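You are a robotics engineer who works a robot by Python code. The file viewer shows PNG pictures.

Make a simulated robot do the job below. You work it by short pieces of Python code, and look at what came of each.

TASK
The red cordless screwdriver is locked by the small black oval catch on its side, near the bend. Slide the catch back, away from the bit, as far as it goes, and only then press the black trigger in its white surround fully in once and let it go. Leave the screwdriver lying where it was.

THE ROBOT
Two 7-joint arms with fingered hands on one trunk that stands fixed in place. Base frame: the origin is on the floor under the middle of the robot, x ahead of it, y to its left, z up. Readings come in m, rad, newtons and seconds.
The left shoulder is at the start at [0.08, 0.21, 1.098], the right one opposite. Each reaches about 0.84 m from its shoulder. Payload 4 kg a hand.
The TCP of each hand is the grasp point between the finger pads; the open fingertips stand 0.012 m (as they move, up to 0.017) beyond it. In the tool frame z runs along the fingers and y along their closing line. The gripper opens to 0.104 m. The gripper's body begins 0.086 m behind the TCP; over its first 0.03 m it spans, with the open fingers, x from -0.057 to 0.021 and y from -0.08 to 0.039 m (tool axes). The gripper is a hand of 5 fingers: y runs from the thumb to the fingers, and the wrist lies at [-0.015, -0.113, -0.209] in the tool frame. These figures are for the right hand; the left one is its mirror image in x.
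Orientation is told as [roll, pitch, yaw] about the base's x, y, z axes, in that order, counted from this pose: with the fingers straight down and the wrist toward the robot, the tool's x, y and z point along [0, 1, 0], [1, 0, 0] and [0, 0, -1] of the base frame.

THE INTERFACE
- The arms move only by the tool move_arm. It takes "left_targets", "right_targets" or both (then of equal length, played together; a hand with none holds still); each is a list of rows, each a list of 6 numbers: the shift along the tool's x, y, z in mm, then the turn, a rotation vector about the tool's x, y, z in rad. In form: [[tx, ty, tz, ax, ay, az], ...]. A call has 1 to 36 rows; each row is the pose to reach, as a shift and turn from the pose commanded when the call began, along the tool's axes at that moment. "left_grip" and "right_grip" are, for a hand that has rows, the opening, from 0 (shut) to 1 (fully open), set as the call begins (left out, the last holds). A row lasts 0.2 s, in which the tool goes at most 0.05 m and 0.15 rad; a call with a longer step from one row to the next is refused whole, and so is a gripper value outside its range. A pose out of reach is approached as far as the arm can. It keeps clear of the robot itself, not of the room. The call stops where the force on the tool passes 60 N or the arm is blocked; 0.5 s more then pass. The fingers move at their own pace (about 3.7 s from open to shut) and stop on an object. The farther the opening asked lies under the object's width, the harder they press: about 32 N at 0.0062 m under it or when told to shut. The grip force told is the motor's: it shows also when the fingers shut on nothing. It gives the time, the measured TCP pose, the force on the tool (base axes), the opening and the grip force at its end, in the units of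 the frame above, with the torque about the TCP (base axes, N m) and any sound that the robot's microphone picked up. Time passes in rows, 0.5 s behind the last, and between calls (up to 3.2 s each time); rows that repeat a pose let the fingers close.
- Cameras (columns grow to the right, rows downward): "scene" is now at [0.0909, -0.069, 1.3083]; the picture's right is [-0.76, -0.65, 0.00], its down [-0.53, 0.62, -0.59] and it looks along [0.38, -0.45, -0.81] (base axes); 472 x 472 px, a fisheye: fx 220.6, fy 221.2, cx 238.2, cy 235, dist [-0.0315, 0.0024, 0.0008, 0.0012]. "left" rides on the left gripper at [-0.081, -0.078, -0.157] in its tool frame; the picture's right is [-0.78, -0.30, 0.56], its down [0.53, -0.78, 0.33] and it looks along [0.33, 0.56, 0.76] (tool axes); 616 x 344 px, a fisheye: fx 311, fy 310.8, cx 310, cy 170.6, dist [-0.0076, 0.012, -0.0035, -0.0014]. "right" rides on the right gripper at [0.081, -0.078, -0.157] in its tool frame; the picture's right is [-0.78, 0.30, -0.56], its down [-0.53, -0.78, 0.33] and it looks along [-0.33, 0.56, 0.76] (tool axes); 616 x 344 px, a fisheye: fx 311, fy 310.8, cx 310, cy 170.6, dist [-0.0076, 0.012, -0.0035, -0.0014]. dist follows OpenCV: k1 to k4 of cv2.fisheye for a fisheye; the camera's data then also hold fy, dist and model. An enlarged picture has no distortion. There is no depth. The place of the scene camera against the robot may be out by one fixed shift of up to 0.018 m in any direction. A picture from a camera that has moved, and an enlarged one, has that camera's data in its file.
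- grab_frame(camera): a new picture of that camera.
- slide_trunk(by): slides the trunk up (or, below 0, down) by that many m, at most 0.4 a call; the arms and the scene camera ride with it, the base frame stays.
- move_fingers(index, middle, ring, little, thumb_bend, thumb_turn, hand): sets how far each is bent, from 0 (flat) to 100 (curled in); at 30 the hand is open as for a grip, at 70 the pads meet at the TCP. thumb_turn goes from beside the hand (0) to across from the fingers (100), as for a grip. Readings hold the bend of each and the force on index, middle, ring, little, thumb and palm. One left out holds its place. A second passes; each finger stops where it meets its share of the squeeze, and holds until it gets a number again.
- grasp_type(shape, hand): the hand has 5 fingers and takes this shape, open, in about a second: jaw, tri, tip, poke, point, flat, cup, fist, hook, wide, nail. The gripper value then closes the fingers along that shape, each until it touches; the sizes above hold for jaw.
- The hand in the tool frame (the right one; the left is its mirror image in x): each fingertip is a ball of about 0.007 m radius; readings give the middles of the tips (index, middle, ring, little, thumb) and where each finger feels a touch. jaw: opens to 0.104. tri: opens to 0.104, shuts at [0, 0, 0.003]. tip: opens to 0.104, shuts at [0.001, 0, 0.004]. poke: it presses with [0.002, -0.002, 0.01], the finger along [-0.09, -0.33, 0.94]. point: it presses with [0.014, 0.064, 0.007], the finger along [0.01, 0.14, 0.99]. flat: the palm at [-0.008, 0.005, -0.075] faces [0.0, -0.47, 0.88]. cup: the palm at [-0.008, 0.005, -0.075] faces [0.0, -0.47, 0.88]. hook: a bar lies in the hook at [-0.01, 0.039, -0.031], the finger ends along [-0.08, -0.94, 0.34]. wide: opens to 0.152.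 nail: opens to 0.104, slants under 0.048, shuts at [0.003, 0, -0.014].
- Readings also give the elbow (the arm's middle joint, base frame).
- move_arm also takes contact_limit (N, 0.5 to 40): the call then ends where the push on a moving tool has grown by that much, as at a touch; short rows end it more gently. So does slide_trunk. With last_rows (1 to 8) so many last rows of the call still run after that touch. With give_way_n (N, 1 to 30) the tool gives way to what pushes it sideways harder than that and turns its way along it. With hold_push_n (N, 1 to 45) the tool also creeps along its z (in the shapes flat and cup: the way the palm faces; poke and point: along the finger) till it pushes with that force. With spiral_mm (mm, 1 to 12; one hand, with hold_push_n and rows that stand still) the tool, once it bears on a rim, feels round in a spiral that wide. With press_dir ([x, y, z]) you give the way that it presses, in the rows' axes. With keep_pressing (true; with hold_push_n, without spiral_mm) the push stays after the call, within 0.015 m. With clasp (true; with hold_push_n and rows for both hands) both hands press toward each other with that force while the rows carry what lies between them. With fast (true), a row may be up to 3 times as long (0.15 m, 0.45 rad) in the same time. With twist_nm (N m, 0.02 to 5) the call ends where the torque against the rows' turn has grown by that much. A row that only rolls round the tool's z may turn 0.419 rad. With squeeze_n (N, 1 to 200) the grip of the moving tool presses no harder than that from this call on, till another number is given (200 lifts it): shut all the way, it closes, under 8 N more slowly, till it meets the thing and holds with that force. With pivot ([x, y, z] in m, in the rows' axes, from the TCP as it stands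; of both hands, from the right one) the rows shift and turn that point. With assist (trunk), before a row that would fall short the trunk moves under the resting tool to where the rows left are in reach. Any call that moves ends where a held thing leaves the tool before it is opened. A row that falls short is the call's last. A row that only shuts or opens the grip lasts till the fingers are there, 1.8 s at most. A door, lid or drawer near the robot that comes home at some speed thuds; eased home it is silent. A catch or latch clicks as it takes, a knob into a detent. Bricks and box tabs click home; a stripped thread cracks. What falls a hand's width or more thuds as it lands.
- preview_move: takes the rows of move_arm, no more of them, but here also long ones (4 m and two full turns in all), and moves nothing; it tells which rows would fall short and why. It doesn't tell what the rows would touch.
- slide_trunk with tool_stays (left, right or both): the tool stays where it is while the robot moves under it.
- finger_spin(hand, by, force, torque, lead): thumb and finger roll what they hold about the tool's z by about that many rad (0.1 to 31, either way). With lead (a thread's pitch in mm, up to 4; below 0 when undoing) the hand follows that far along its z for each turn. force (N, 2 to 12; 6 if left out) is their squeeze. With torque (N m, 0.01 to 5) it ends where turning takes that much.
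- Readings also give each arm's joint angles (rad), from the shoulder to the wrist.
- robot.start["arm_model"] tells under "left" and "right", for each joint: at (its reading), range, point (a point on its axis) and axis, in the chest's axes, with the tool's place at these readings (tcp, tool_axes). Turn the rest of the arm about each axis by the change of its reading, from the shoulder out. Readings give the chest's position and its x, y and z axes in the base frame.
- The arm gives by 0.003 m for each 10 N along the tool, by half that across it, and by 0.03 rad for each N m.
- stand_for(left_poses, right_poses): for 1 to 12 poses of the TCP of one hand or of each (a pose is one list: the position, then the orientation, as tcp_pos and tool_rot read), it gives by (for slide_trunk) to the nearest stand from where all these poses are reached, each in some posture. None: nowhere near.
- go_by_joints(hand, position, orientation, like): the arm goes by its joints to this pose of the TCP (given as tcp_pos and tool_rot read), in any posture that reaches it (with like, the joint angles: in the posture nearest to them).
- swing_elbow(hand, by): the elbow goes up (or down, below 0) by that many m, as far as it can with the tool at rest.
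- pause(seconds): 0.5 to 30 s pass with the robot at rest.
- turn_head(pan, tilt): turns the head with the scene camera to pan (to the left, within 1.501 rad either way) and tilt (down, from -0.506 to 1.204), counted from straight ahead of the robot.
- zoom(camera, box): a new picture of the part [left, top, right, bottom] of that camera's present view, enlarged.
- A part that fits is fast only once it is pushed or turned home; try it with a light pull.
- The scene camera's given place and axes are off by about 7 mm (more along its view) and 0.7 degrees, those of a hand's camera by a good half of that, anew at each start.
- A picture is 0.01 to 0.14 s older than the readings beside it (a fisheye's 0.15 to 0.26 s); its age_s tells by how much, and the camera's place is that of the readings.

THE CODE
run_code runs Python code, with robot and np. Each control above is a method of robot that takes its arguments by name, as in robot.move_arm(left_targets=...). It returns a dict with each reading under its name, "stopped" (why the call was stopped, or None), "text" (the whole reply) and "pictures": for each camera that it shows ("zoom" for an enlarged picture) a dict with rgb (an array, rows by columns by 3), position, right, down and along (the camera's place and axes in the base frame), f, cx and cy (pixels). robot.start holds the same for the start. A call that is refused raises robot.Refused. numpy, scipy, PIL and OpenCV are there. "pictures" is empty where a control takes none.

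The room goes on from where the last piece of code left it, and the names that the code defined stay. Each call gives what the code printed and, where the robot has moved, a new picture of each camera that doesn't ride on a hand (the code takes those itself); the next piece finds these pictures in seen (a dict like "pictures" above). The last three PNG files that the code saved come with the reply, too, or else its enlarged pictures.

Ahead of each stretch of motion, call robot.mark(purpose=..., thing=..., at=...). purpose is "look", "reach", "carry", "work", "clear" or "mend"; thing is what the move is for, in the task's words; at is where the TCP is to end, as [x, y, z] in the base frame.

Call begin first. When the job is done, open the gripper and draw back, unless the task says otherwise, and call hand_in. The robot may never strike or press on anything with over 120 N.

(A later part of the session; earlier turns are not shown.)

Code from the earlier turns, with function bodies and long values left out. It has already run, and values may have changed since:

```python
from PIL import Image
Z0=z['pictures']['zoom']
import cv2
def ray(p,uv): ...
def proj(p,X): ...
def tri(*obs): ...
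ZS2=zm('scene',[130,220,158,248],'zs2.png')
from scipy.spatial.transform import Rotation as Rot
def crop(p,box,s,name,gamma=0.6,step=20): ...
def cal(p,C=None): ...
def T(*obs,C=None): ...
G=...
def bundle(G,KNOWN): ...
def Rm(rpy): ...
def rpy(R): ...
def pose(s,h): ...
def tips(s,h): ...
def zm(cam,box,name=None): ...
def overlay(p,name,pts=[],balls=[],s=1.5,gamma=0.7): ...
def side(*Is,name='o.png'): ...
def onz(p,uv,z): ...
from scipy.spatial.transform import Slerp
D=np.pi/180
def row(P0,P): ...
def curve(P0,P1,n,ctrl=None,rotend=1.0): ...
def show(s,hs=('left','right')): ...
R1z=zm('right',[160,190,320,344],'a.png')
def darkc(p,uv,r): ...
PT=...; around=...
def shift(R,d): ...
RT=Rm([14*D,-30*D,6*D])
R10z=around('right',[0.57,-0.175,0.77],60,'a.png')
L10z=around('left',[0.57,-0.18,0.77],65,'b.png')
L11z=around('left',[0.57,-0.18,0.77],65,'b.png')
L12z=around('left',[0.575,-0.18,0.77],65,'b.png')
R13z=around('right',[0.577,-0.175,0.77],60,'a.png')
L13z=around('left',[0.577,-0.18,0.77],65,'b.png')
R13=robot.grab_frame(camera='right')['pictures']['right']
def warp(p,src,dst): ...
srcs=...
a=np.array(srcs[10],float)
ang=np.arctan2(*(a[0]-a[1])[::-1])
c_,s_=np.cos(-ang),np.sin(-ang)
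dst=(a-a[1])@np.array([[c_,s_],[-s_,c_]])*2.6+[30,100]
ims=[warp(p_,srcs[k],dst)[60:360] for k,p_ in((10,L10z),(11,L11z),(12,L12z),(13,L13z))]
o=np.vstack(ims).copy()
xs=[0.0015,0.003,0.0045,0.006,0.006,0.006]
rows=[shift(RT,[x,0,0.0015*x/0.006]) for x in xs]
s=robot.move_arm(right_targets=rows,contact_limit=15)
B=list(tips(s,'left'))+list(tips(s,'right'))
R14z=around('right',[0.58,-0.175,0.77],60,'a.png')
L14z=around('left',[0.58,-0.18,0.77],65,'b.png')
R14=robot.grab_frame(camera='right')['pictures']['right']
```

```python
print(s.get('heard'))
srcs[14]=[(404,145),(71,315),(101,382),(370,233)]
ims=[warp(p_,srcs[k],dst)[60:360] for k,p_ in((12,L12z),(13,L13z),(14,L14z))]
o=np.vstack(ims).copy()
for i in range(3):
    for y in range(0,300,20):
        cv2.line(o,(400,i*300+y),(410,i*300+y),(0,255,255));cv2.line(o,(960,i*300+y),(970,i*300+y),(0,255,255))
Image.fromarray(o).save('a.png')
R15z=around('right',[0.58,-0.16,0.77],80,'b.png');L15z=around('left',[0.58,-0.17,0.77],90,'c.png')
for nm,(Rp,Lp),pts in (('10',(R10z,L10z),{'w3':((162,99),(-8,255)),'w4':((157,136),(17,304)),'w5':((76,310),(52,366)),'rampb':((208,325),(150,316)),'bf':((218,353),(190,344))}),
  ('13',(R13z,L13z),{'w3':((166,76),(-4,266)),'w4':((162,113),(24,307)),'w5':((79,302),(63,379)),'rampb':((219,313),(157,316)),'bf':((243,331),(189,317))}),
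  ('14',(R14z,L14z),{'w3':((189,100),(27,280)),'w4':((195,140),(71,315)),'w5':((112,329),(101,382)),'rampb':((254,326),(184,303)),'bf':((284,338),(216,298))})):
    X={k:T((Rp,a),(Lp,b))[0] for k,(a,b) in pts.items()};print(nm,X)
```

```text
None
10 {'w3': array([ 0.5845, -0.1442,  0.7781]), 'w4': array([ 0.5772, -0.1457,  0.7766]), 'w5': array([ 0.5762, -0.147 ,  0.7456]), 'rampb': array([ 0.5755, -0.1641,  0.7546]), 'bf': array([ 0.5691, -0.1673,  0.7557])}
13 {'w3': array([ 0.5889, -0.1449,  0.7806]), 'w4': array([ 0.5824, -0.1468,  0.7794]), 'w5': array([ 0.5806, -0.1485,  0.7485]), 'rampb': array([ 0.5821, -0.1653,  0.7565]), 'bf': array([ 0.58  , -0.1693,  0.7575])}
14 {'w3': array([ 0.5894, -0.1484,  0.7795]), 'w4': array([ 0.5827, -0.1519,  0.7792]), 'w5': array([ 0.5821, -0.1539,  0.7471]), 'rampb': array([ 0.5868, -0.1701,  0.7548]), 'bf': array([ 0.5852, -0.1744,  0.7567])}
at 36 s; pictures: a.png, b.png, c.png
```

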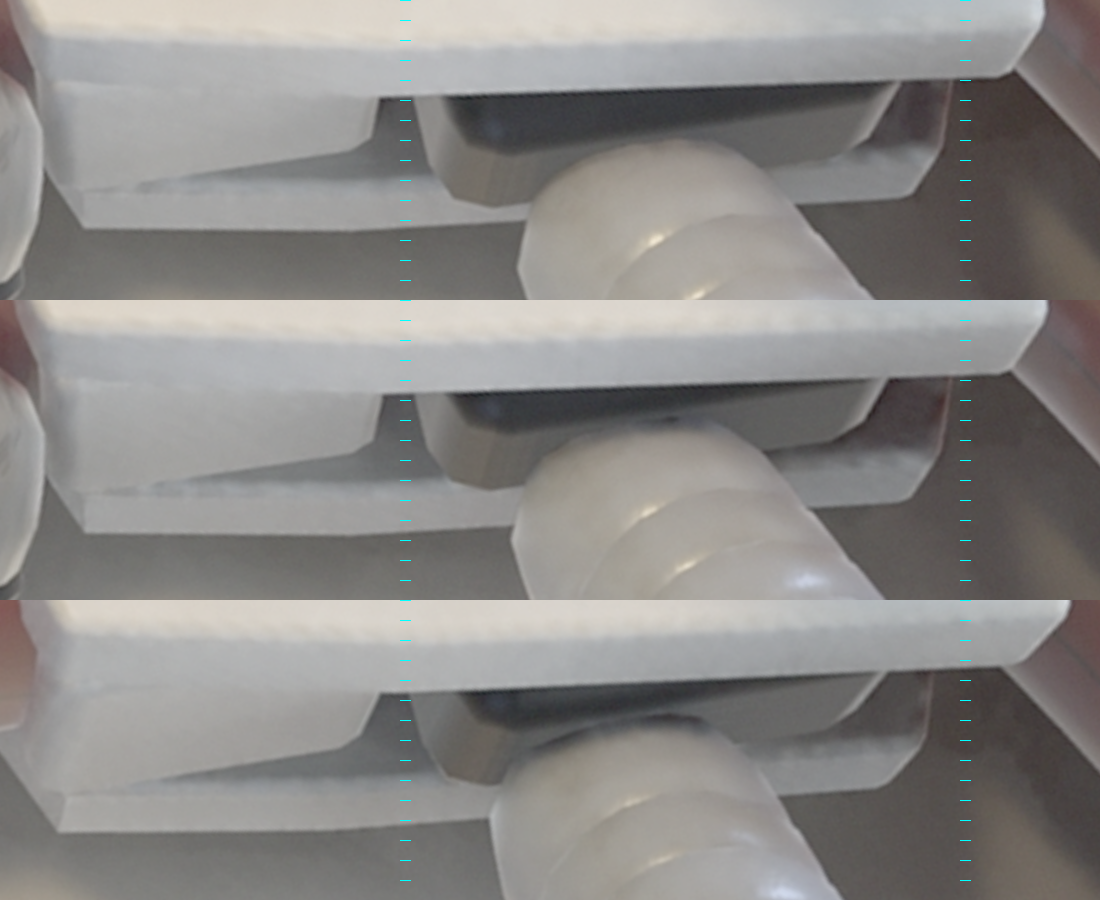

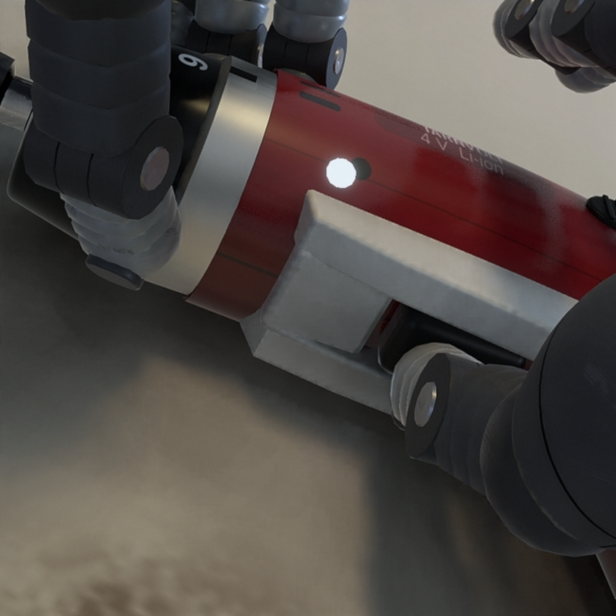

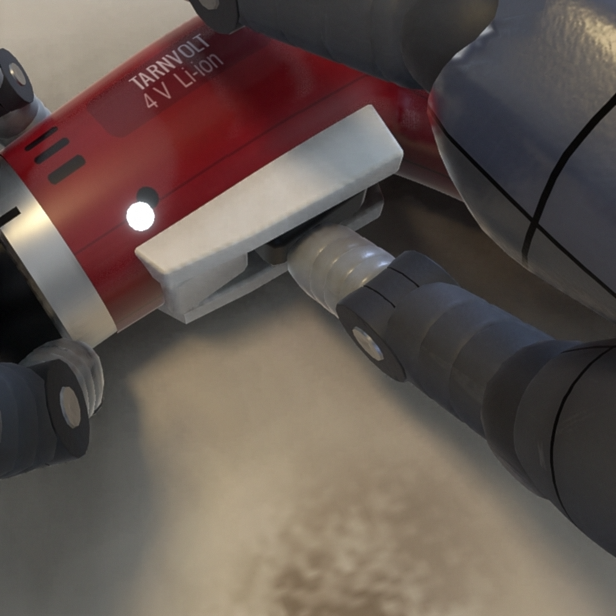

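```python
ds=[(-0.004,0,0),(-0.010,0.001,0),(-0.017,0.002,0.0005),(-0.024,0.002,0.003),(-0.031,0.002,0.010),(-0.037,0.001,0.024),(-0.044,-0.004,0.044),(-0.052,-0.016,0.068),(-0.060,-0.036,0.092),(-0.068,-0.060,0.114),(-0.074,-0.080,0.130),(-0.077,-0.090,0.138)]
rows=[shift(RT,d) for d in ds]
pv=robot.preview_move(right_targets=rows);print(pv['text'])
assert pv['text'].startswith('every row')
robot.mark(purpose='clear',thing='black trigger (let it go)',at=[float(x) for x in np.array(s['right_tcp_pos'])+ds[-1]])
s=robot.move_arm(right_targets=rows);print(s['text'])
s16=s
L16z=around('left',[0.58,-0.18,0.78],115);S16z=around('scene',[0.58,-0.16,0.77],35);R16z=around('right',[0.58,-0.14,0.77],100)
overlay(L16z,'a.png',PT);overlay(S16z,'b.png',PT,s=2);overlay(R16z,'c.png',PT)
```

```text
every row is in reach
right fingertips at the last pose, as now bent (base frame): [[0.565, -0.257, 0.945], [0.576, -0.274, 0.941], [0.574, -0.293, 0.94], [0.561, -0.317, 0.948], [0.502, -0.273, 0.9]]
time_s: 40.5
left_tcp_pos: [0.6016, -0.1321, 0.7671]
left_tool_rot: [-0.388, -0.003, 0.002]
left_force: [-0.3, 0.6, 0.4]
left_torque: [0.0, 0.04, 0.07]
left_gripper_width: 0.0417
left_gripper_force: 11.6
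left_shape: fingers
left_bend: [55.0, 57.0, 46.0, 47.0, 50.0, 100.0]
left_finger forces: [7.4, 4.1, 0.0, 0.0, 11.4, 0.1]
left_fingertips: [[-0.0065, 0.0248, 0.0054], [0.0099, 0.0238, 0.0056], [0.027, 0.039, 0.0003], [0.0419, 0.0369, -0.0104], [0.0061, -0.0298, 0.0014]]
left_touch: [[-0.0075, 0.0207, 0.0056], [0.0103, 0.018, 0.0047], -, -, [0.0058, -0.0252, 0.0018]]
left_joint angles: [-0.552, 0.747, -0.002, 1.07, -0.07, -1.077, 0.698]
left_elbow: [0.2406, 0.1081, 0.8668]
right_tcp_pos: [0.5088, -0.2716, 0.904]
right_tool_rot: [0.249, -0.525, 0.099]
right_force: [0.3, 0.1, -0.4]
right_torque: [0.02, 0.01, -0.01]
right_gripper_width: 0.0566
right_gripper_force: 0.0
right_shape: fingers
right_bend: [21.0, 20.0, 20.0, 20.0, 75.0, 93.0]
right_finger forces: [0.0, 0.0, 0.0, 0.1, 0.1, 0.0]
right_fingertips: [[0.0087, 0.0708, -0.0027], [-0.0111, 0.077, 0.0011], [-0.0291, 0.0737, -0.005], [-0.0478, 0.0639, -0.0244], [0.0134, 0.0004, -0.0007]]
right_joint angles: [1.157, 0.368, -0.705, 2.012, 0.899, -1.211, -0.243]
right_elbow: [0.1059, -0.3027, 0.8112]
right joints allow a turn about the tool's z of: [1.571, -3.316]
trunk travel left (down, up): [-0.473, 0.367]
chest position: [0.002, -0.0005, 1.0978]
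chest axes: [[1.0, 0.0, -0.0024], [0.0, 1.0, 0.0012], [0.0024, -0.0012, 1.0]]
head pan, tilt: [-0.867, 0.942]
at 41 s; pictures: scene, a.png, b.png, c.png
```

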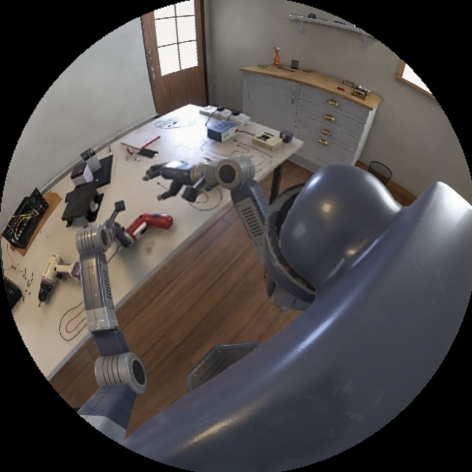

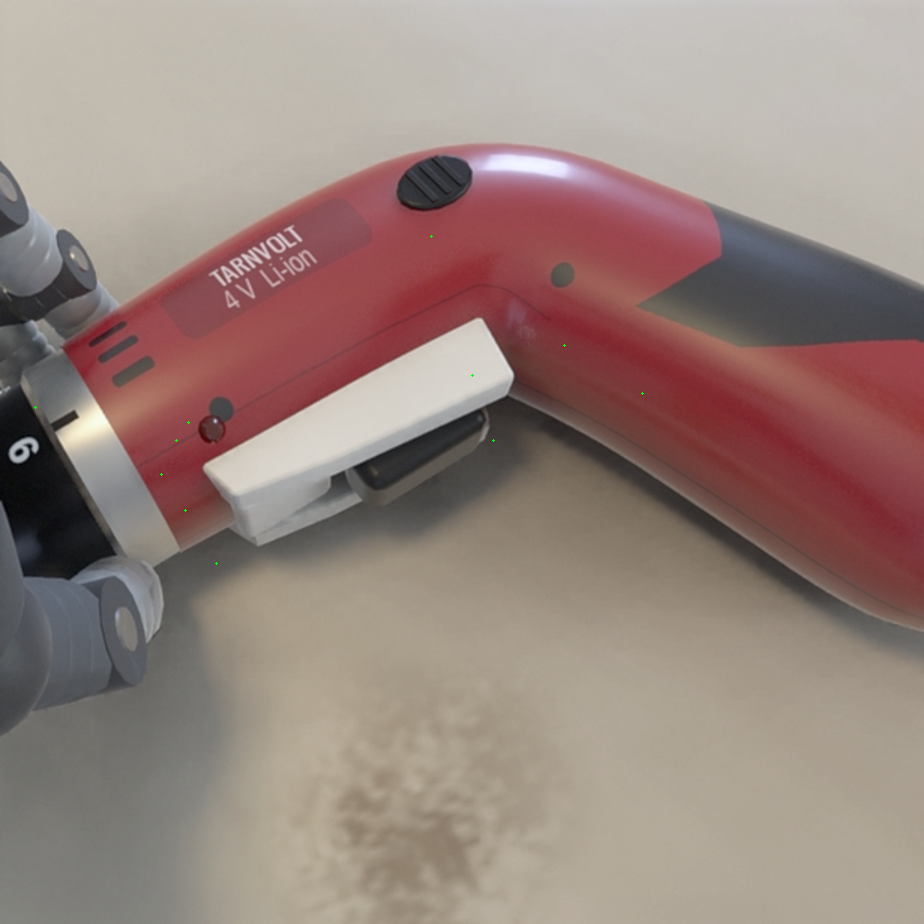

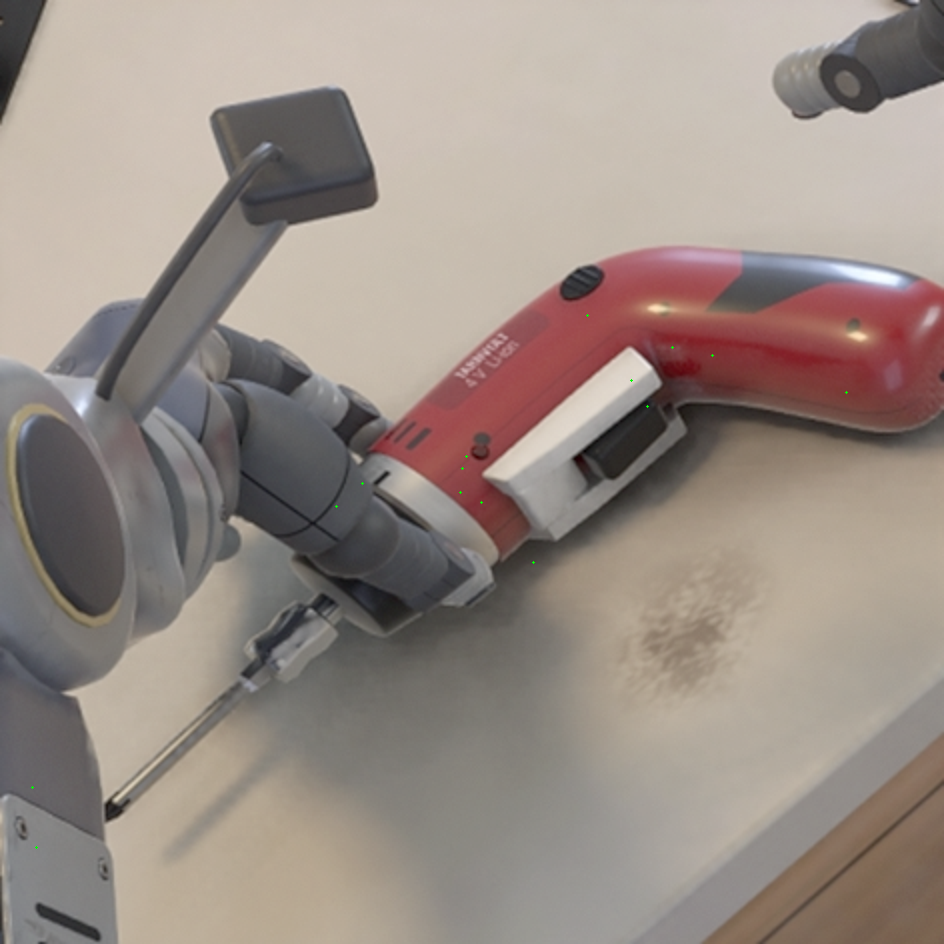

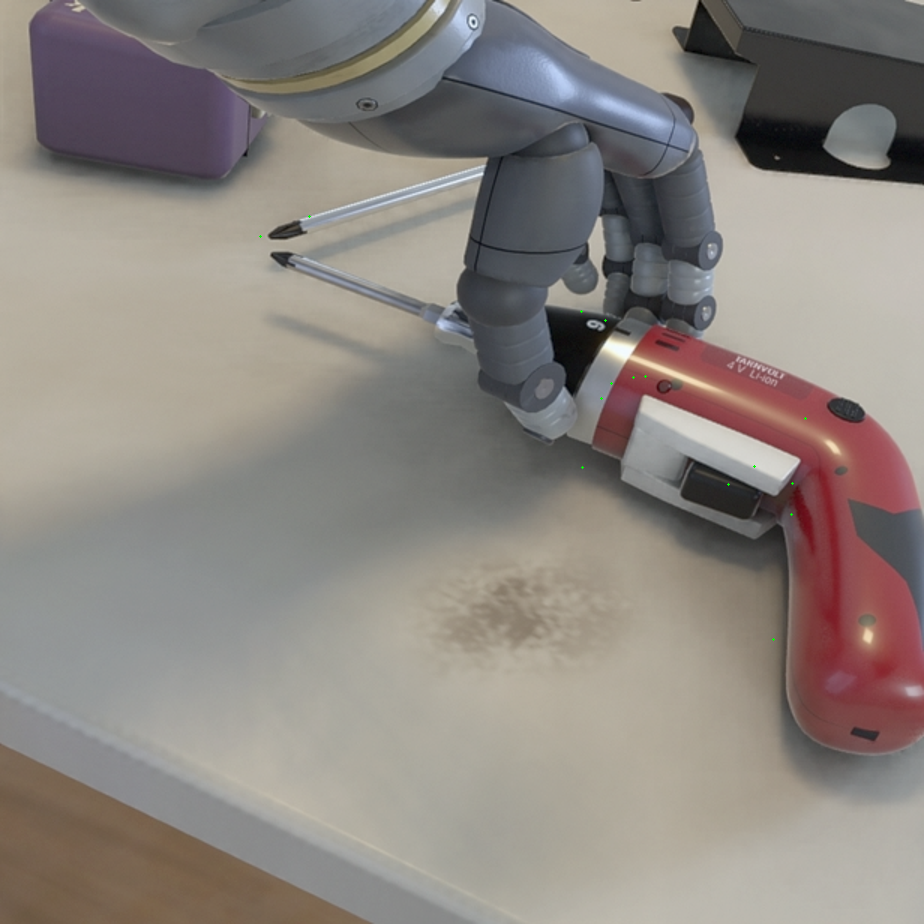

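```python
now={'led':T((L16z,(211/1.5,429/1.5)),(S16z,(480/2,451/2)),(R16z,(664/1.5,386/1.5))),
'scr1':T((L16z,(562/1.5,274/1.5)),(S16z,(665/2,310/2)),(R16z,(841/1.5,470/1.5))),
'scr2':T((S16z,(853/2,325/2)),(R16z,(867/1.5,620/1.5))),
'w1':T((L16z,(480/1.5,317/1.5)),(S16z,(633/2,346/2)),(R16z,(800/1.5,460/1.5))),
'mark':T((L16z,(66/1.5,419/1.5)),(S16z,(381/2,477/2)),(R16z,(623/1.5,331/1.5)))}
A=np.array([now[k][0] for k in now]);Bq=np.array([T(*G[k])[0] for k in now]);print(A-Bq,[now[k][1] for k in now])
def fit2(A,Bq):
    a=A[:,:2]-A[:,:2].mean(0);b=Bq[:,:2]-Bq[:,:2].mean(0)
    return np.arctan2((a[:,0]*b[:,1]-a[:,1]*b[:,0]).sum(),(a*b).sum())
ang=fit2(A,Bq);Rz=Rot.from_euler('z',ang).as_matrix()
PL0=pose(s,'left');pn=Rz@(PL0[0]-A.mean(0))+Bq.mean(0);pn[2]=PL0[0][2]
print('angle',ang/D,'shift',pn-PL0[0])
assert -16*D<ang<-6*D and np.linalg.norm(pn-PL0[0])<0.012
Rn=Rot.from_euler('z',ang-2*D).as_matrix()@PL0[1]
lt=[row(PL0,P) for P in curve(PL0,(pn+[0,-0.001,0],Rn),7)]
pv=robot.preview_move(left_targets=lt);print(pv['text']);assert pv['text'].startswith('every row')
robot.mark(purpose='mend',thing='red cordless screwdriver (turn it back to where it lay)',at=[float(x) for x in pn])
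s=robot.move_arm(left_targets=lt);show(s,('left',));print(s.get('heard'))
L17z=around('left',[0.58,-0.18,0.78],115);S17z=around('scene',[0.58,-0.16,0.77],35);R17z=around('right',[0.58,-0.14,0.77],100)
overlay(L17z,'a.png',PT);overlay(S17z,'b.png',PT,s=2);overlay(R17z,'c.png',PT)
```

```text
[[ 0.0019 -0.0078 -0.0012]
 [ 0.0148 -0.0092 -0.0019]
 [ 0.0298 -0.0217 -0.0126]
 [ 0.0124 -0.0094 -0.0026]
 [-0.002  -0.0055 -0.0008]] [[2.3, 0.8, 2.6], [2.1, 1.3, 2.8], [0.1, 0.1], [2.4, 0.6, 2.6], [2.1, 1.0, 2.6]]
angle -14.413934950076557 shift [0.0035 0.0046 0.    ]
every row is in reach
left fingertips at the last pose, as now bent (base frame): [[0.626, -0.145, 0.764], [0.629, -0.128, 0.758], [0.649, -0.117, 0.756], [0.652, -0.099, 0.761], [0.577, -0.116, 0.763]]
t 42.2 stopped None
  left_tcp_pos [0.6035, -0.1298, 0.7666]
  left_tool_rot [-0.39, 0.003, -0.283]
  left_force [-0.5, 0.5, 0.8]
  left_torque [0.01, 0.05, 0.08]
  left_gripper_width 0.0413
  left_gripper_force 11.9
  left_shape fingers
  left_bend [55.0, 57.0, 46.0, 47.0, 50.0, 100.0]
  left_finger forces [6.9, 4.0, 0.0, 0.0, 11.8, 0.0]
  left_fingertips [[-0.0065, 0.0248, 0.0054], [0.0099, 0.0238, 0.0056], [0.027, 0.039, 0.0003], [0.0419, 0.0369, -0.0104], [0.0061, -0.0298, 0.0014]]
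  left_touch [[-0.0079, 0.0204, 0.0065], [0.0097, 0.0178, 0.0046], None, None, [0.0055, -0.0237, 0.0021]]
  left_joint angles [-0.459, 0.796, 0.0, 0.988, 0.225, -1.075, 0.272]
  left_elbow [0.26, 0.1219, 0.8745]
  left joints allow a turn about the tool's z of [1.222, -1.222]
None
at 42 s; pictures: scene, a.png, b.png, c.png
```

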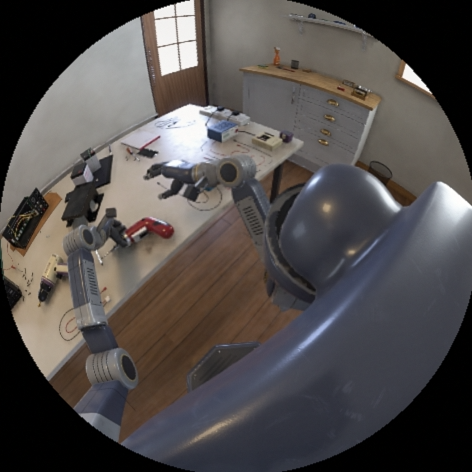

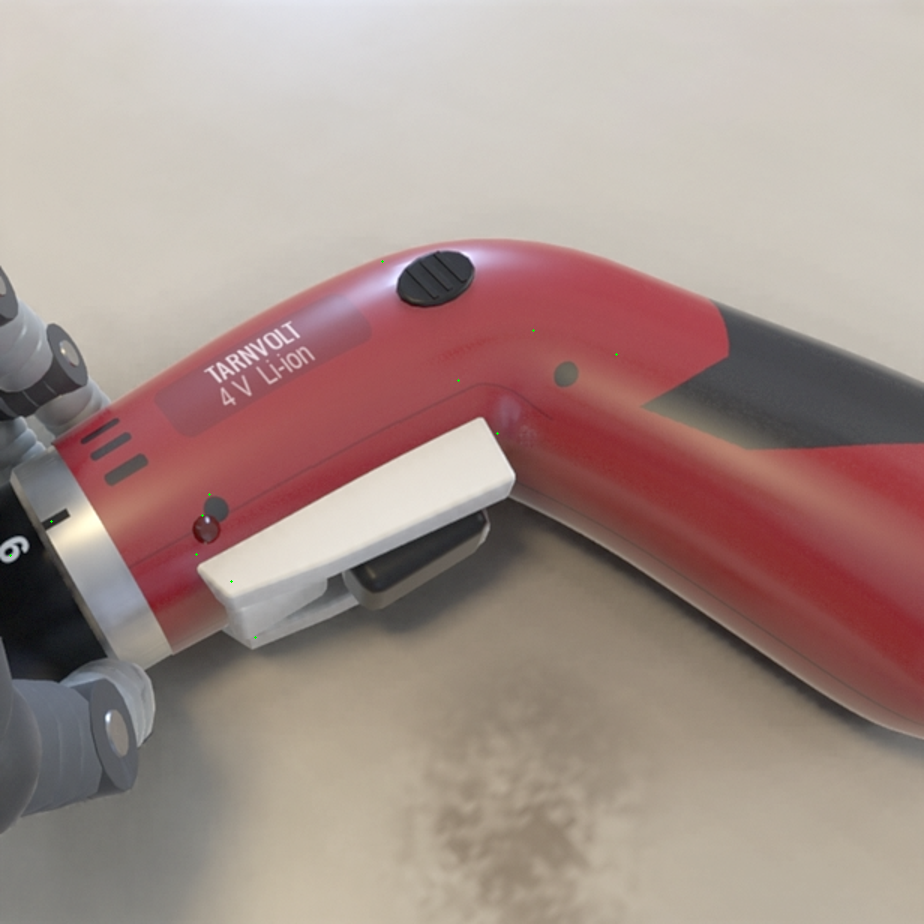

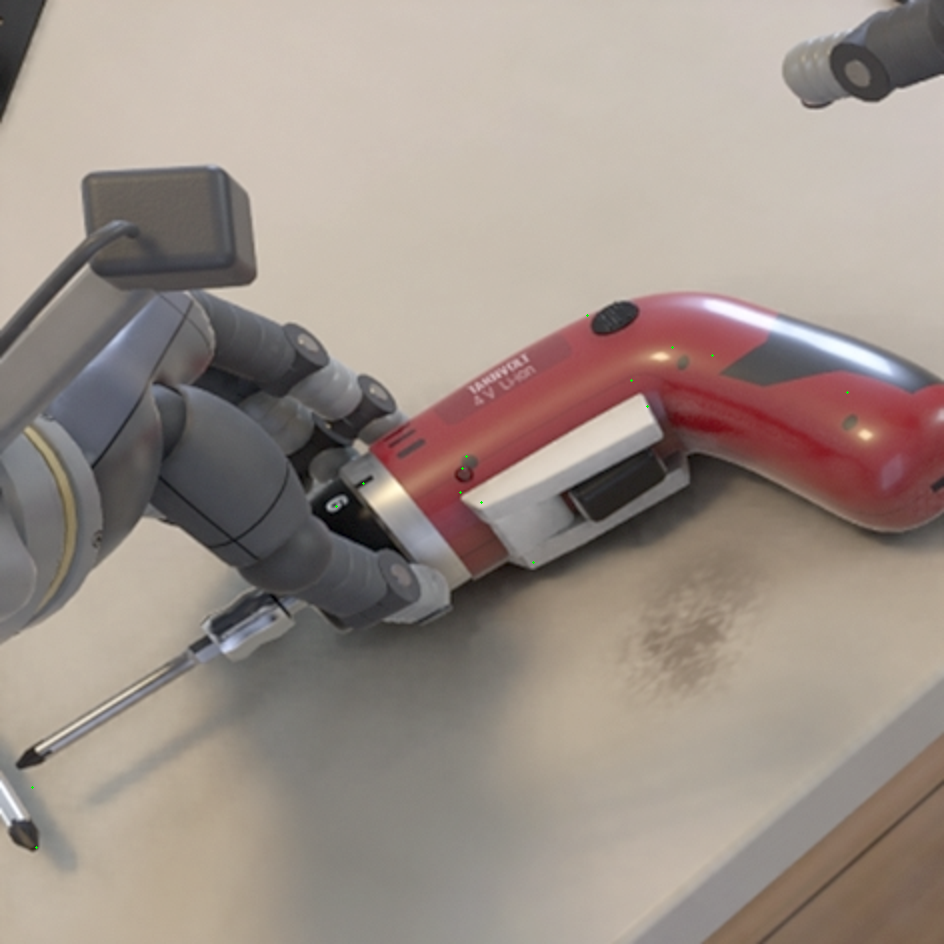

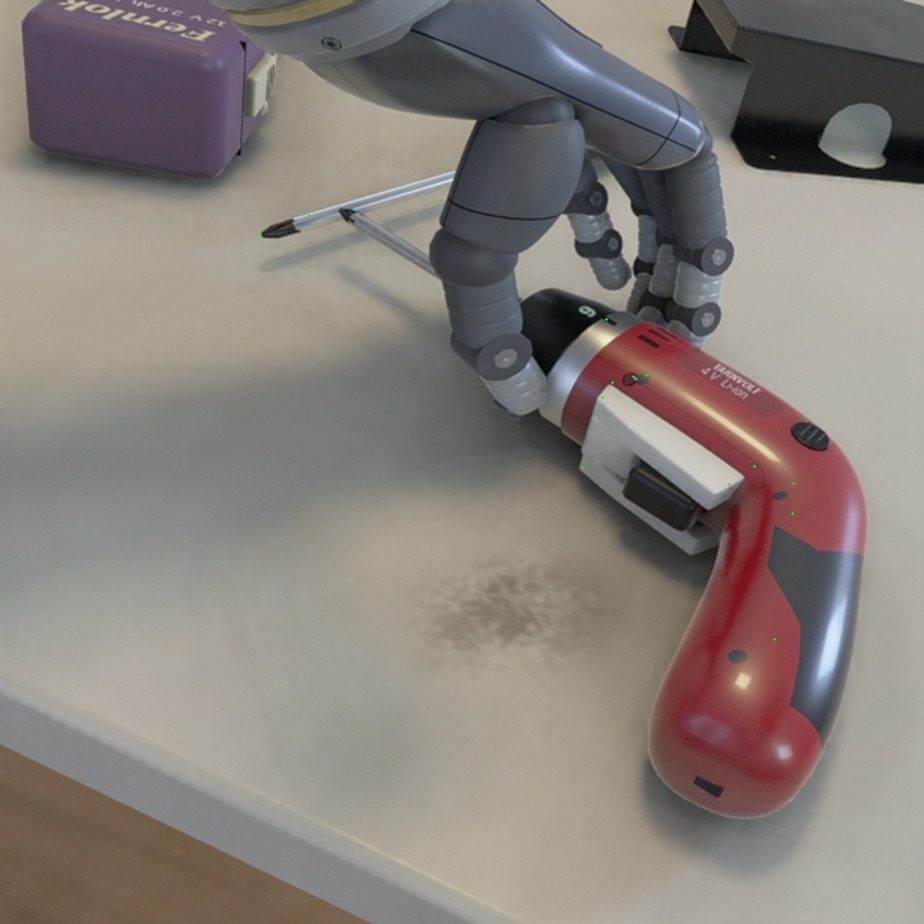

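```python
PL0=pose(s,'left');zl=PL0[1][:,2]
end=PL0[0]-0.06*zl+np.array([-0.045,0.05,0.11])
path=[PL0]*5+curve(PL0,(end,Rm([-8*D,0,-6*D])),10,ctrl=PL0[0]-0.11*zl)
# keep the orientation till the fingers are above the barrel
sl=Slerp([0,1],Rot.from_matrix([PL0[1],path[-1][1]]))
path=[(p_,sl(float(np.clip((p_[2]-PL0[0][2]-0.04)/(end[2]-PL0[0][2]-0.04),0,1))).as_matrix()) for p_,_ in path]
lt=[row(PL0,P) for P in path]
pv=robot.preview_move(left_targets=lt);print(pv['text']);assert pv['text'].startswith('every row')
robot.mark(purpose='clear',thing='red cordless screwdriver',at=[float(x) for x in end])
s=robot.move_arm(left_targets=lt,left_grip=1);show(s,('left',));print(s.get('heard'))
s=robot.grasp_type(shape='jaw',hand='right');show(s,('right',));print(s.get('heard'))
SE=zm('scene',[95,195,185,285]);SE2=zm('scene',[130,220,158,248])
side(Image.fromarray(Z0['rgb']),Image.fromarray(SE['rgb']),name='a.png')
side(Image.fromarray(ZS2['rgb']),Image.fromarray(SE2['rgb']),name='b.png')
RE=around('right',[0.585,-0.18,0.775],65);side(Image.fromarray(R1z['rgb']),Image.fromarray(RE['rgb']),name='c.png')
```

```text
every row is in reach
left fingertips at the last pose, as now bent (base frame): [[0.589, -0.068, 0.927], [0.589, -0.05, 0.925], [0.607, -0.035, 0.928], [0.606, -0.019, 0.937], [0.536, -0.048, 0.93]]
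t 47.5 stopped None
  left_tcp_pos [0.564, -0.0576, 0.932]
  left_tool_rot [-0.138, -0.004, -0.106]
  left_force [-0.2, -0.3, -0.1]
  left_torque [-0.02, -0.03, 0.0]
  left_gripper_width 0.0953
  left_gripper_force 0.0
  left_shape jaw
  left_bend [31.0, 30.0, 30.0, 30.0, 34.0, 97.0]
  left_finger forces [0.0, 0.0, 0.0, 0.1, 0.0, 0.1]
  left_fingertips [[-0.0062, 0.0589, 0.0028], [0.0108, 0.0593, 0.0049], [0.0279, 0.0597, 0.0008], [0.0431, 0.0567, -0.0191], [0.0003, -0.059, 0.0006]]
  left_joint angles [-0.442, 0.96, -0.11, 1.415, -0.063, -1.723, 0.443]
  left_elbow [0.2946, 0.1106, 0.9086]
  left joints allow a turn about the tool's z of [2.094, -1.745]
None
t 48.5 stopped None
  right_tcp_pos [0.5089, -0.2713, 0.9035]
  right_tool_rot [0.249, -0.525, 0.099]
  right_force [-0.3, -0.4, 1.1]
  right_torque [-0.04, 0.02, -0.03]
  right_gripper_width 0.0993
  right_gripper_force 0.1
  right_shape jaw
  right_bend [30.0, 30.0, 29.0, 29.0, 32.0, 97.0]
  right_finger forces [0.0, 0.1, 0.0, 0.0, 0.0, 0.0]
  right_fingertips [[0.0059, 0.0593, 0.002], [-0.0105, 0.0595, 0.0045], [-0.0281, 0.059, 0.0002], [-0.0424, 0.0584, -0.0196], [-0.0001, -0.058, 0.0018]]
  right_joint angles [1.157, 0.368, -0.705, 2.012, 0.899, -1.211, -0.243]
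  right_elbow [0.1059, -0.3027, 0.8112]
None
at 49 s; pictures: scene, a.png, b.png, c.png
```

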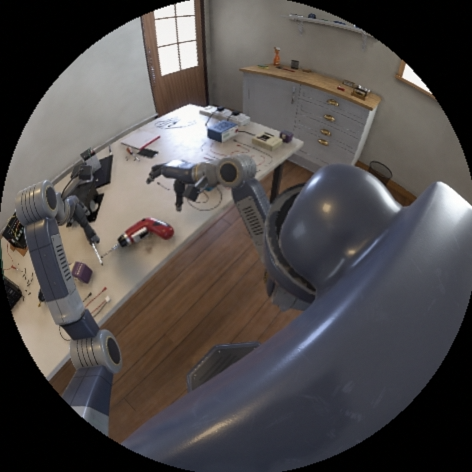

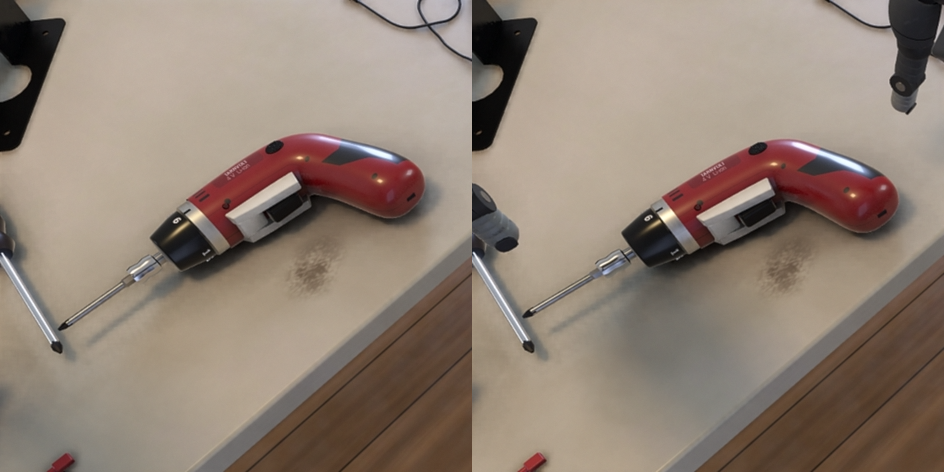

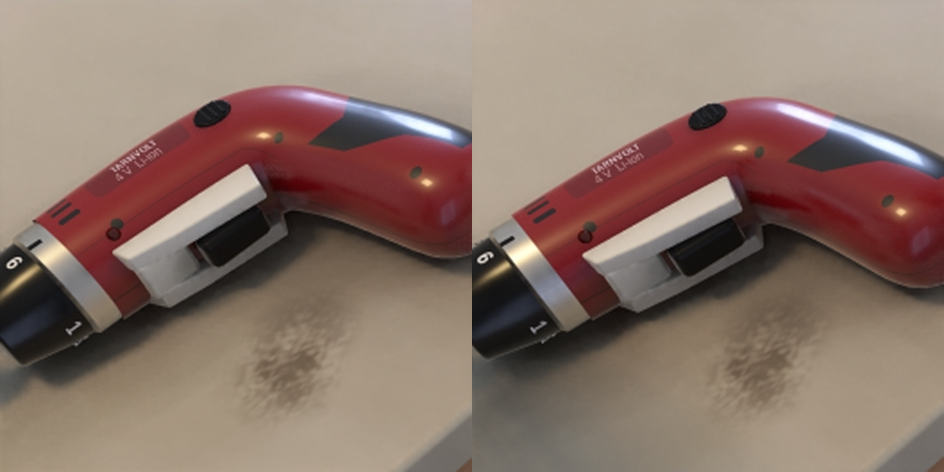

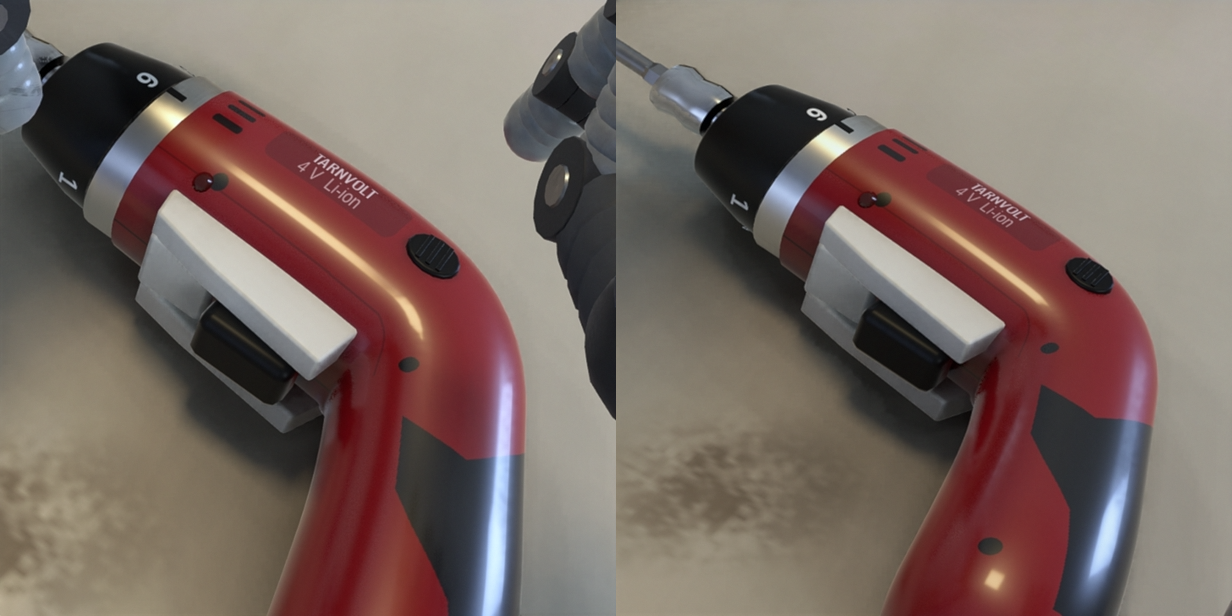

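Request:
hand_in()

```text
Handed in.
```

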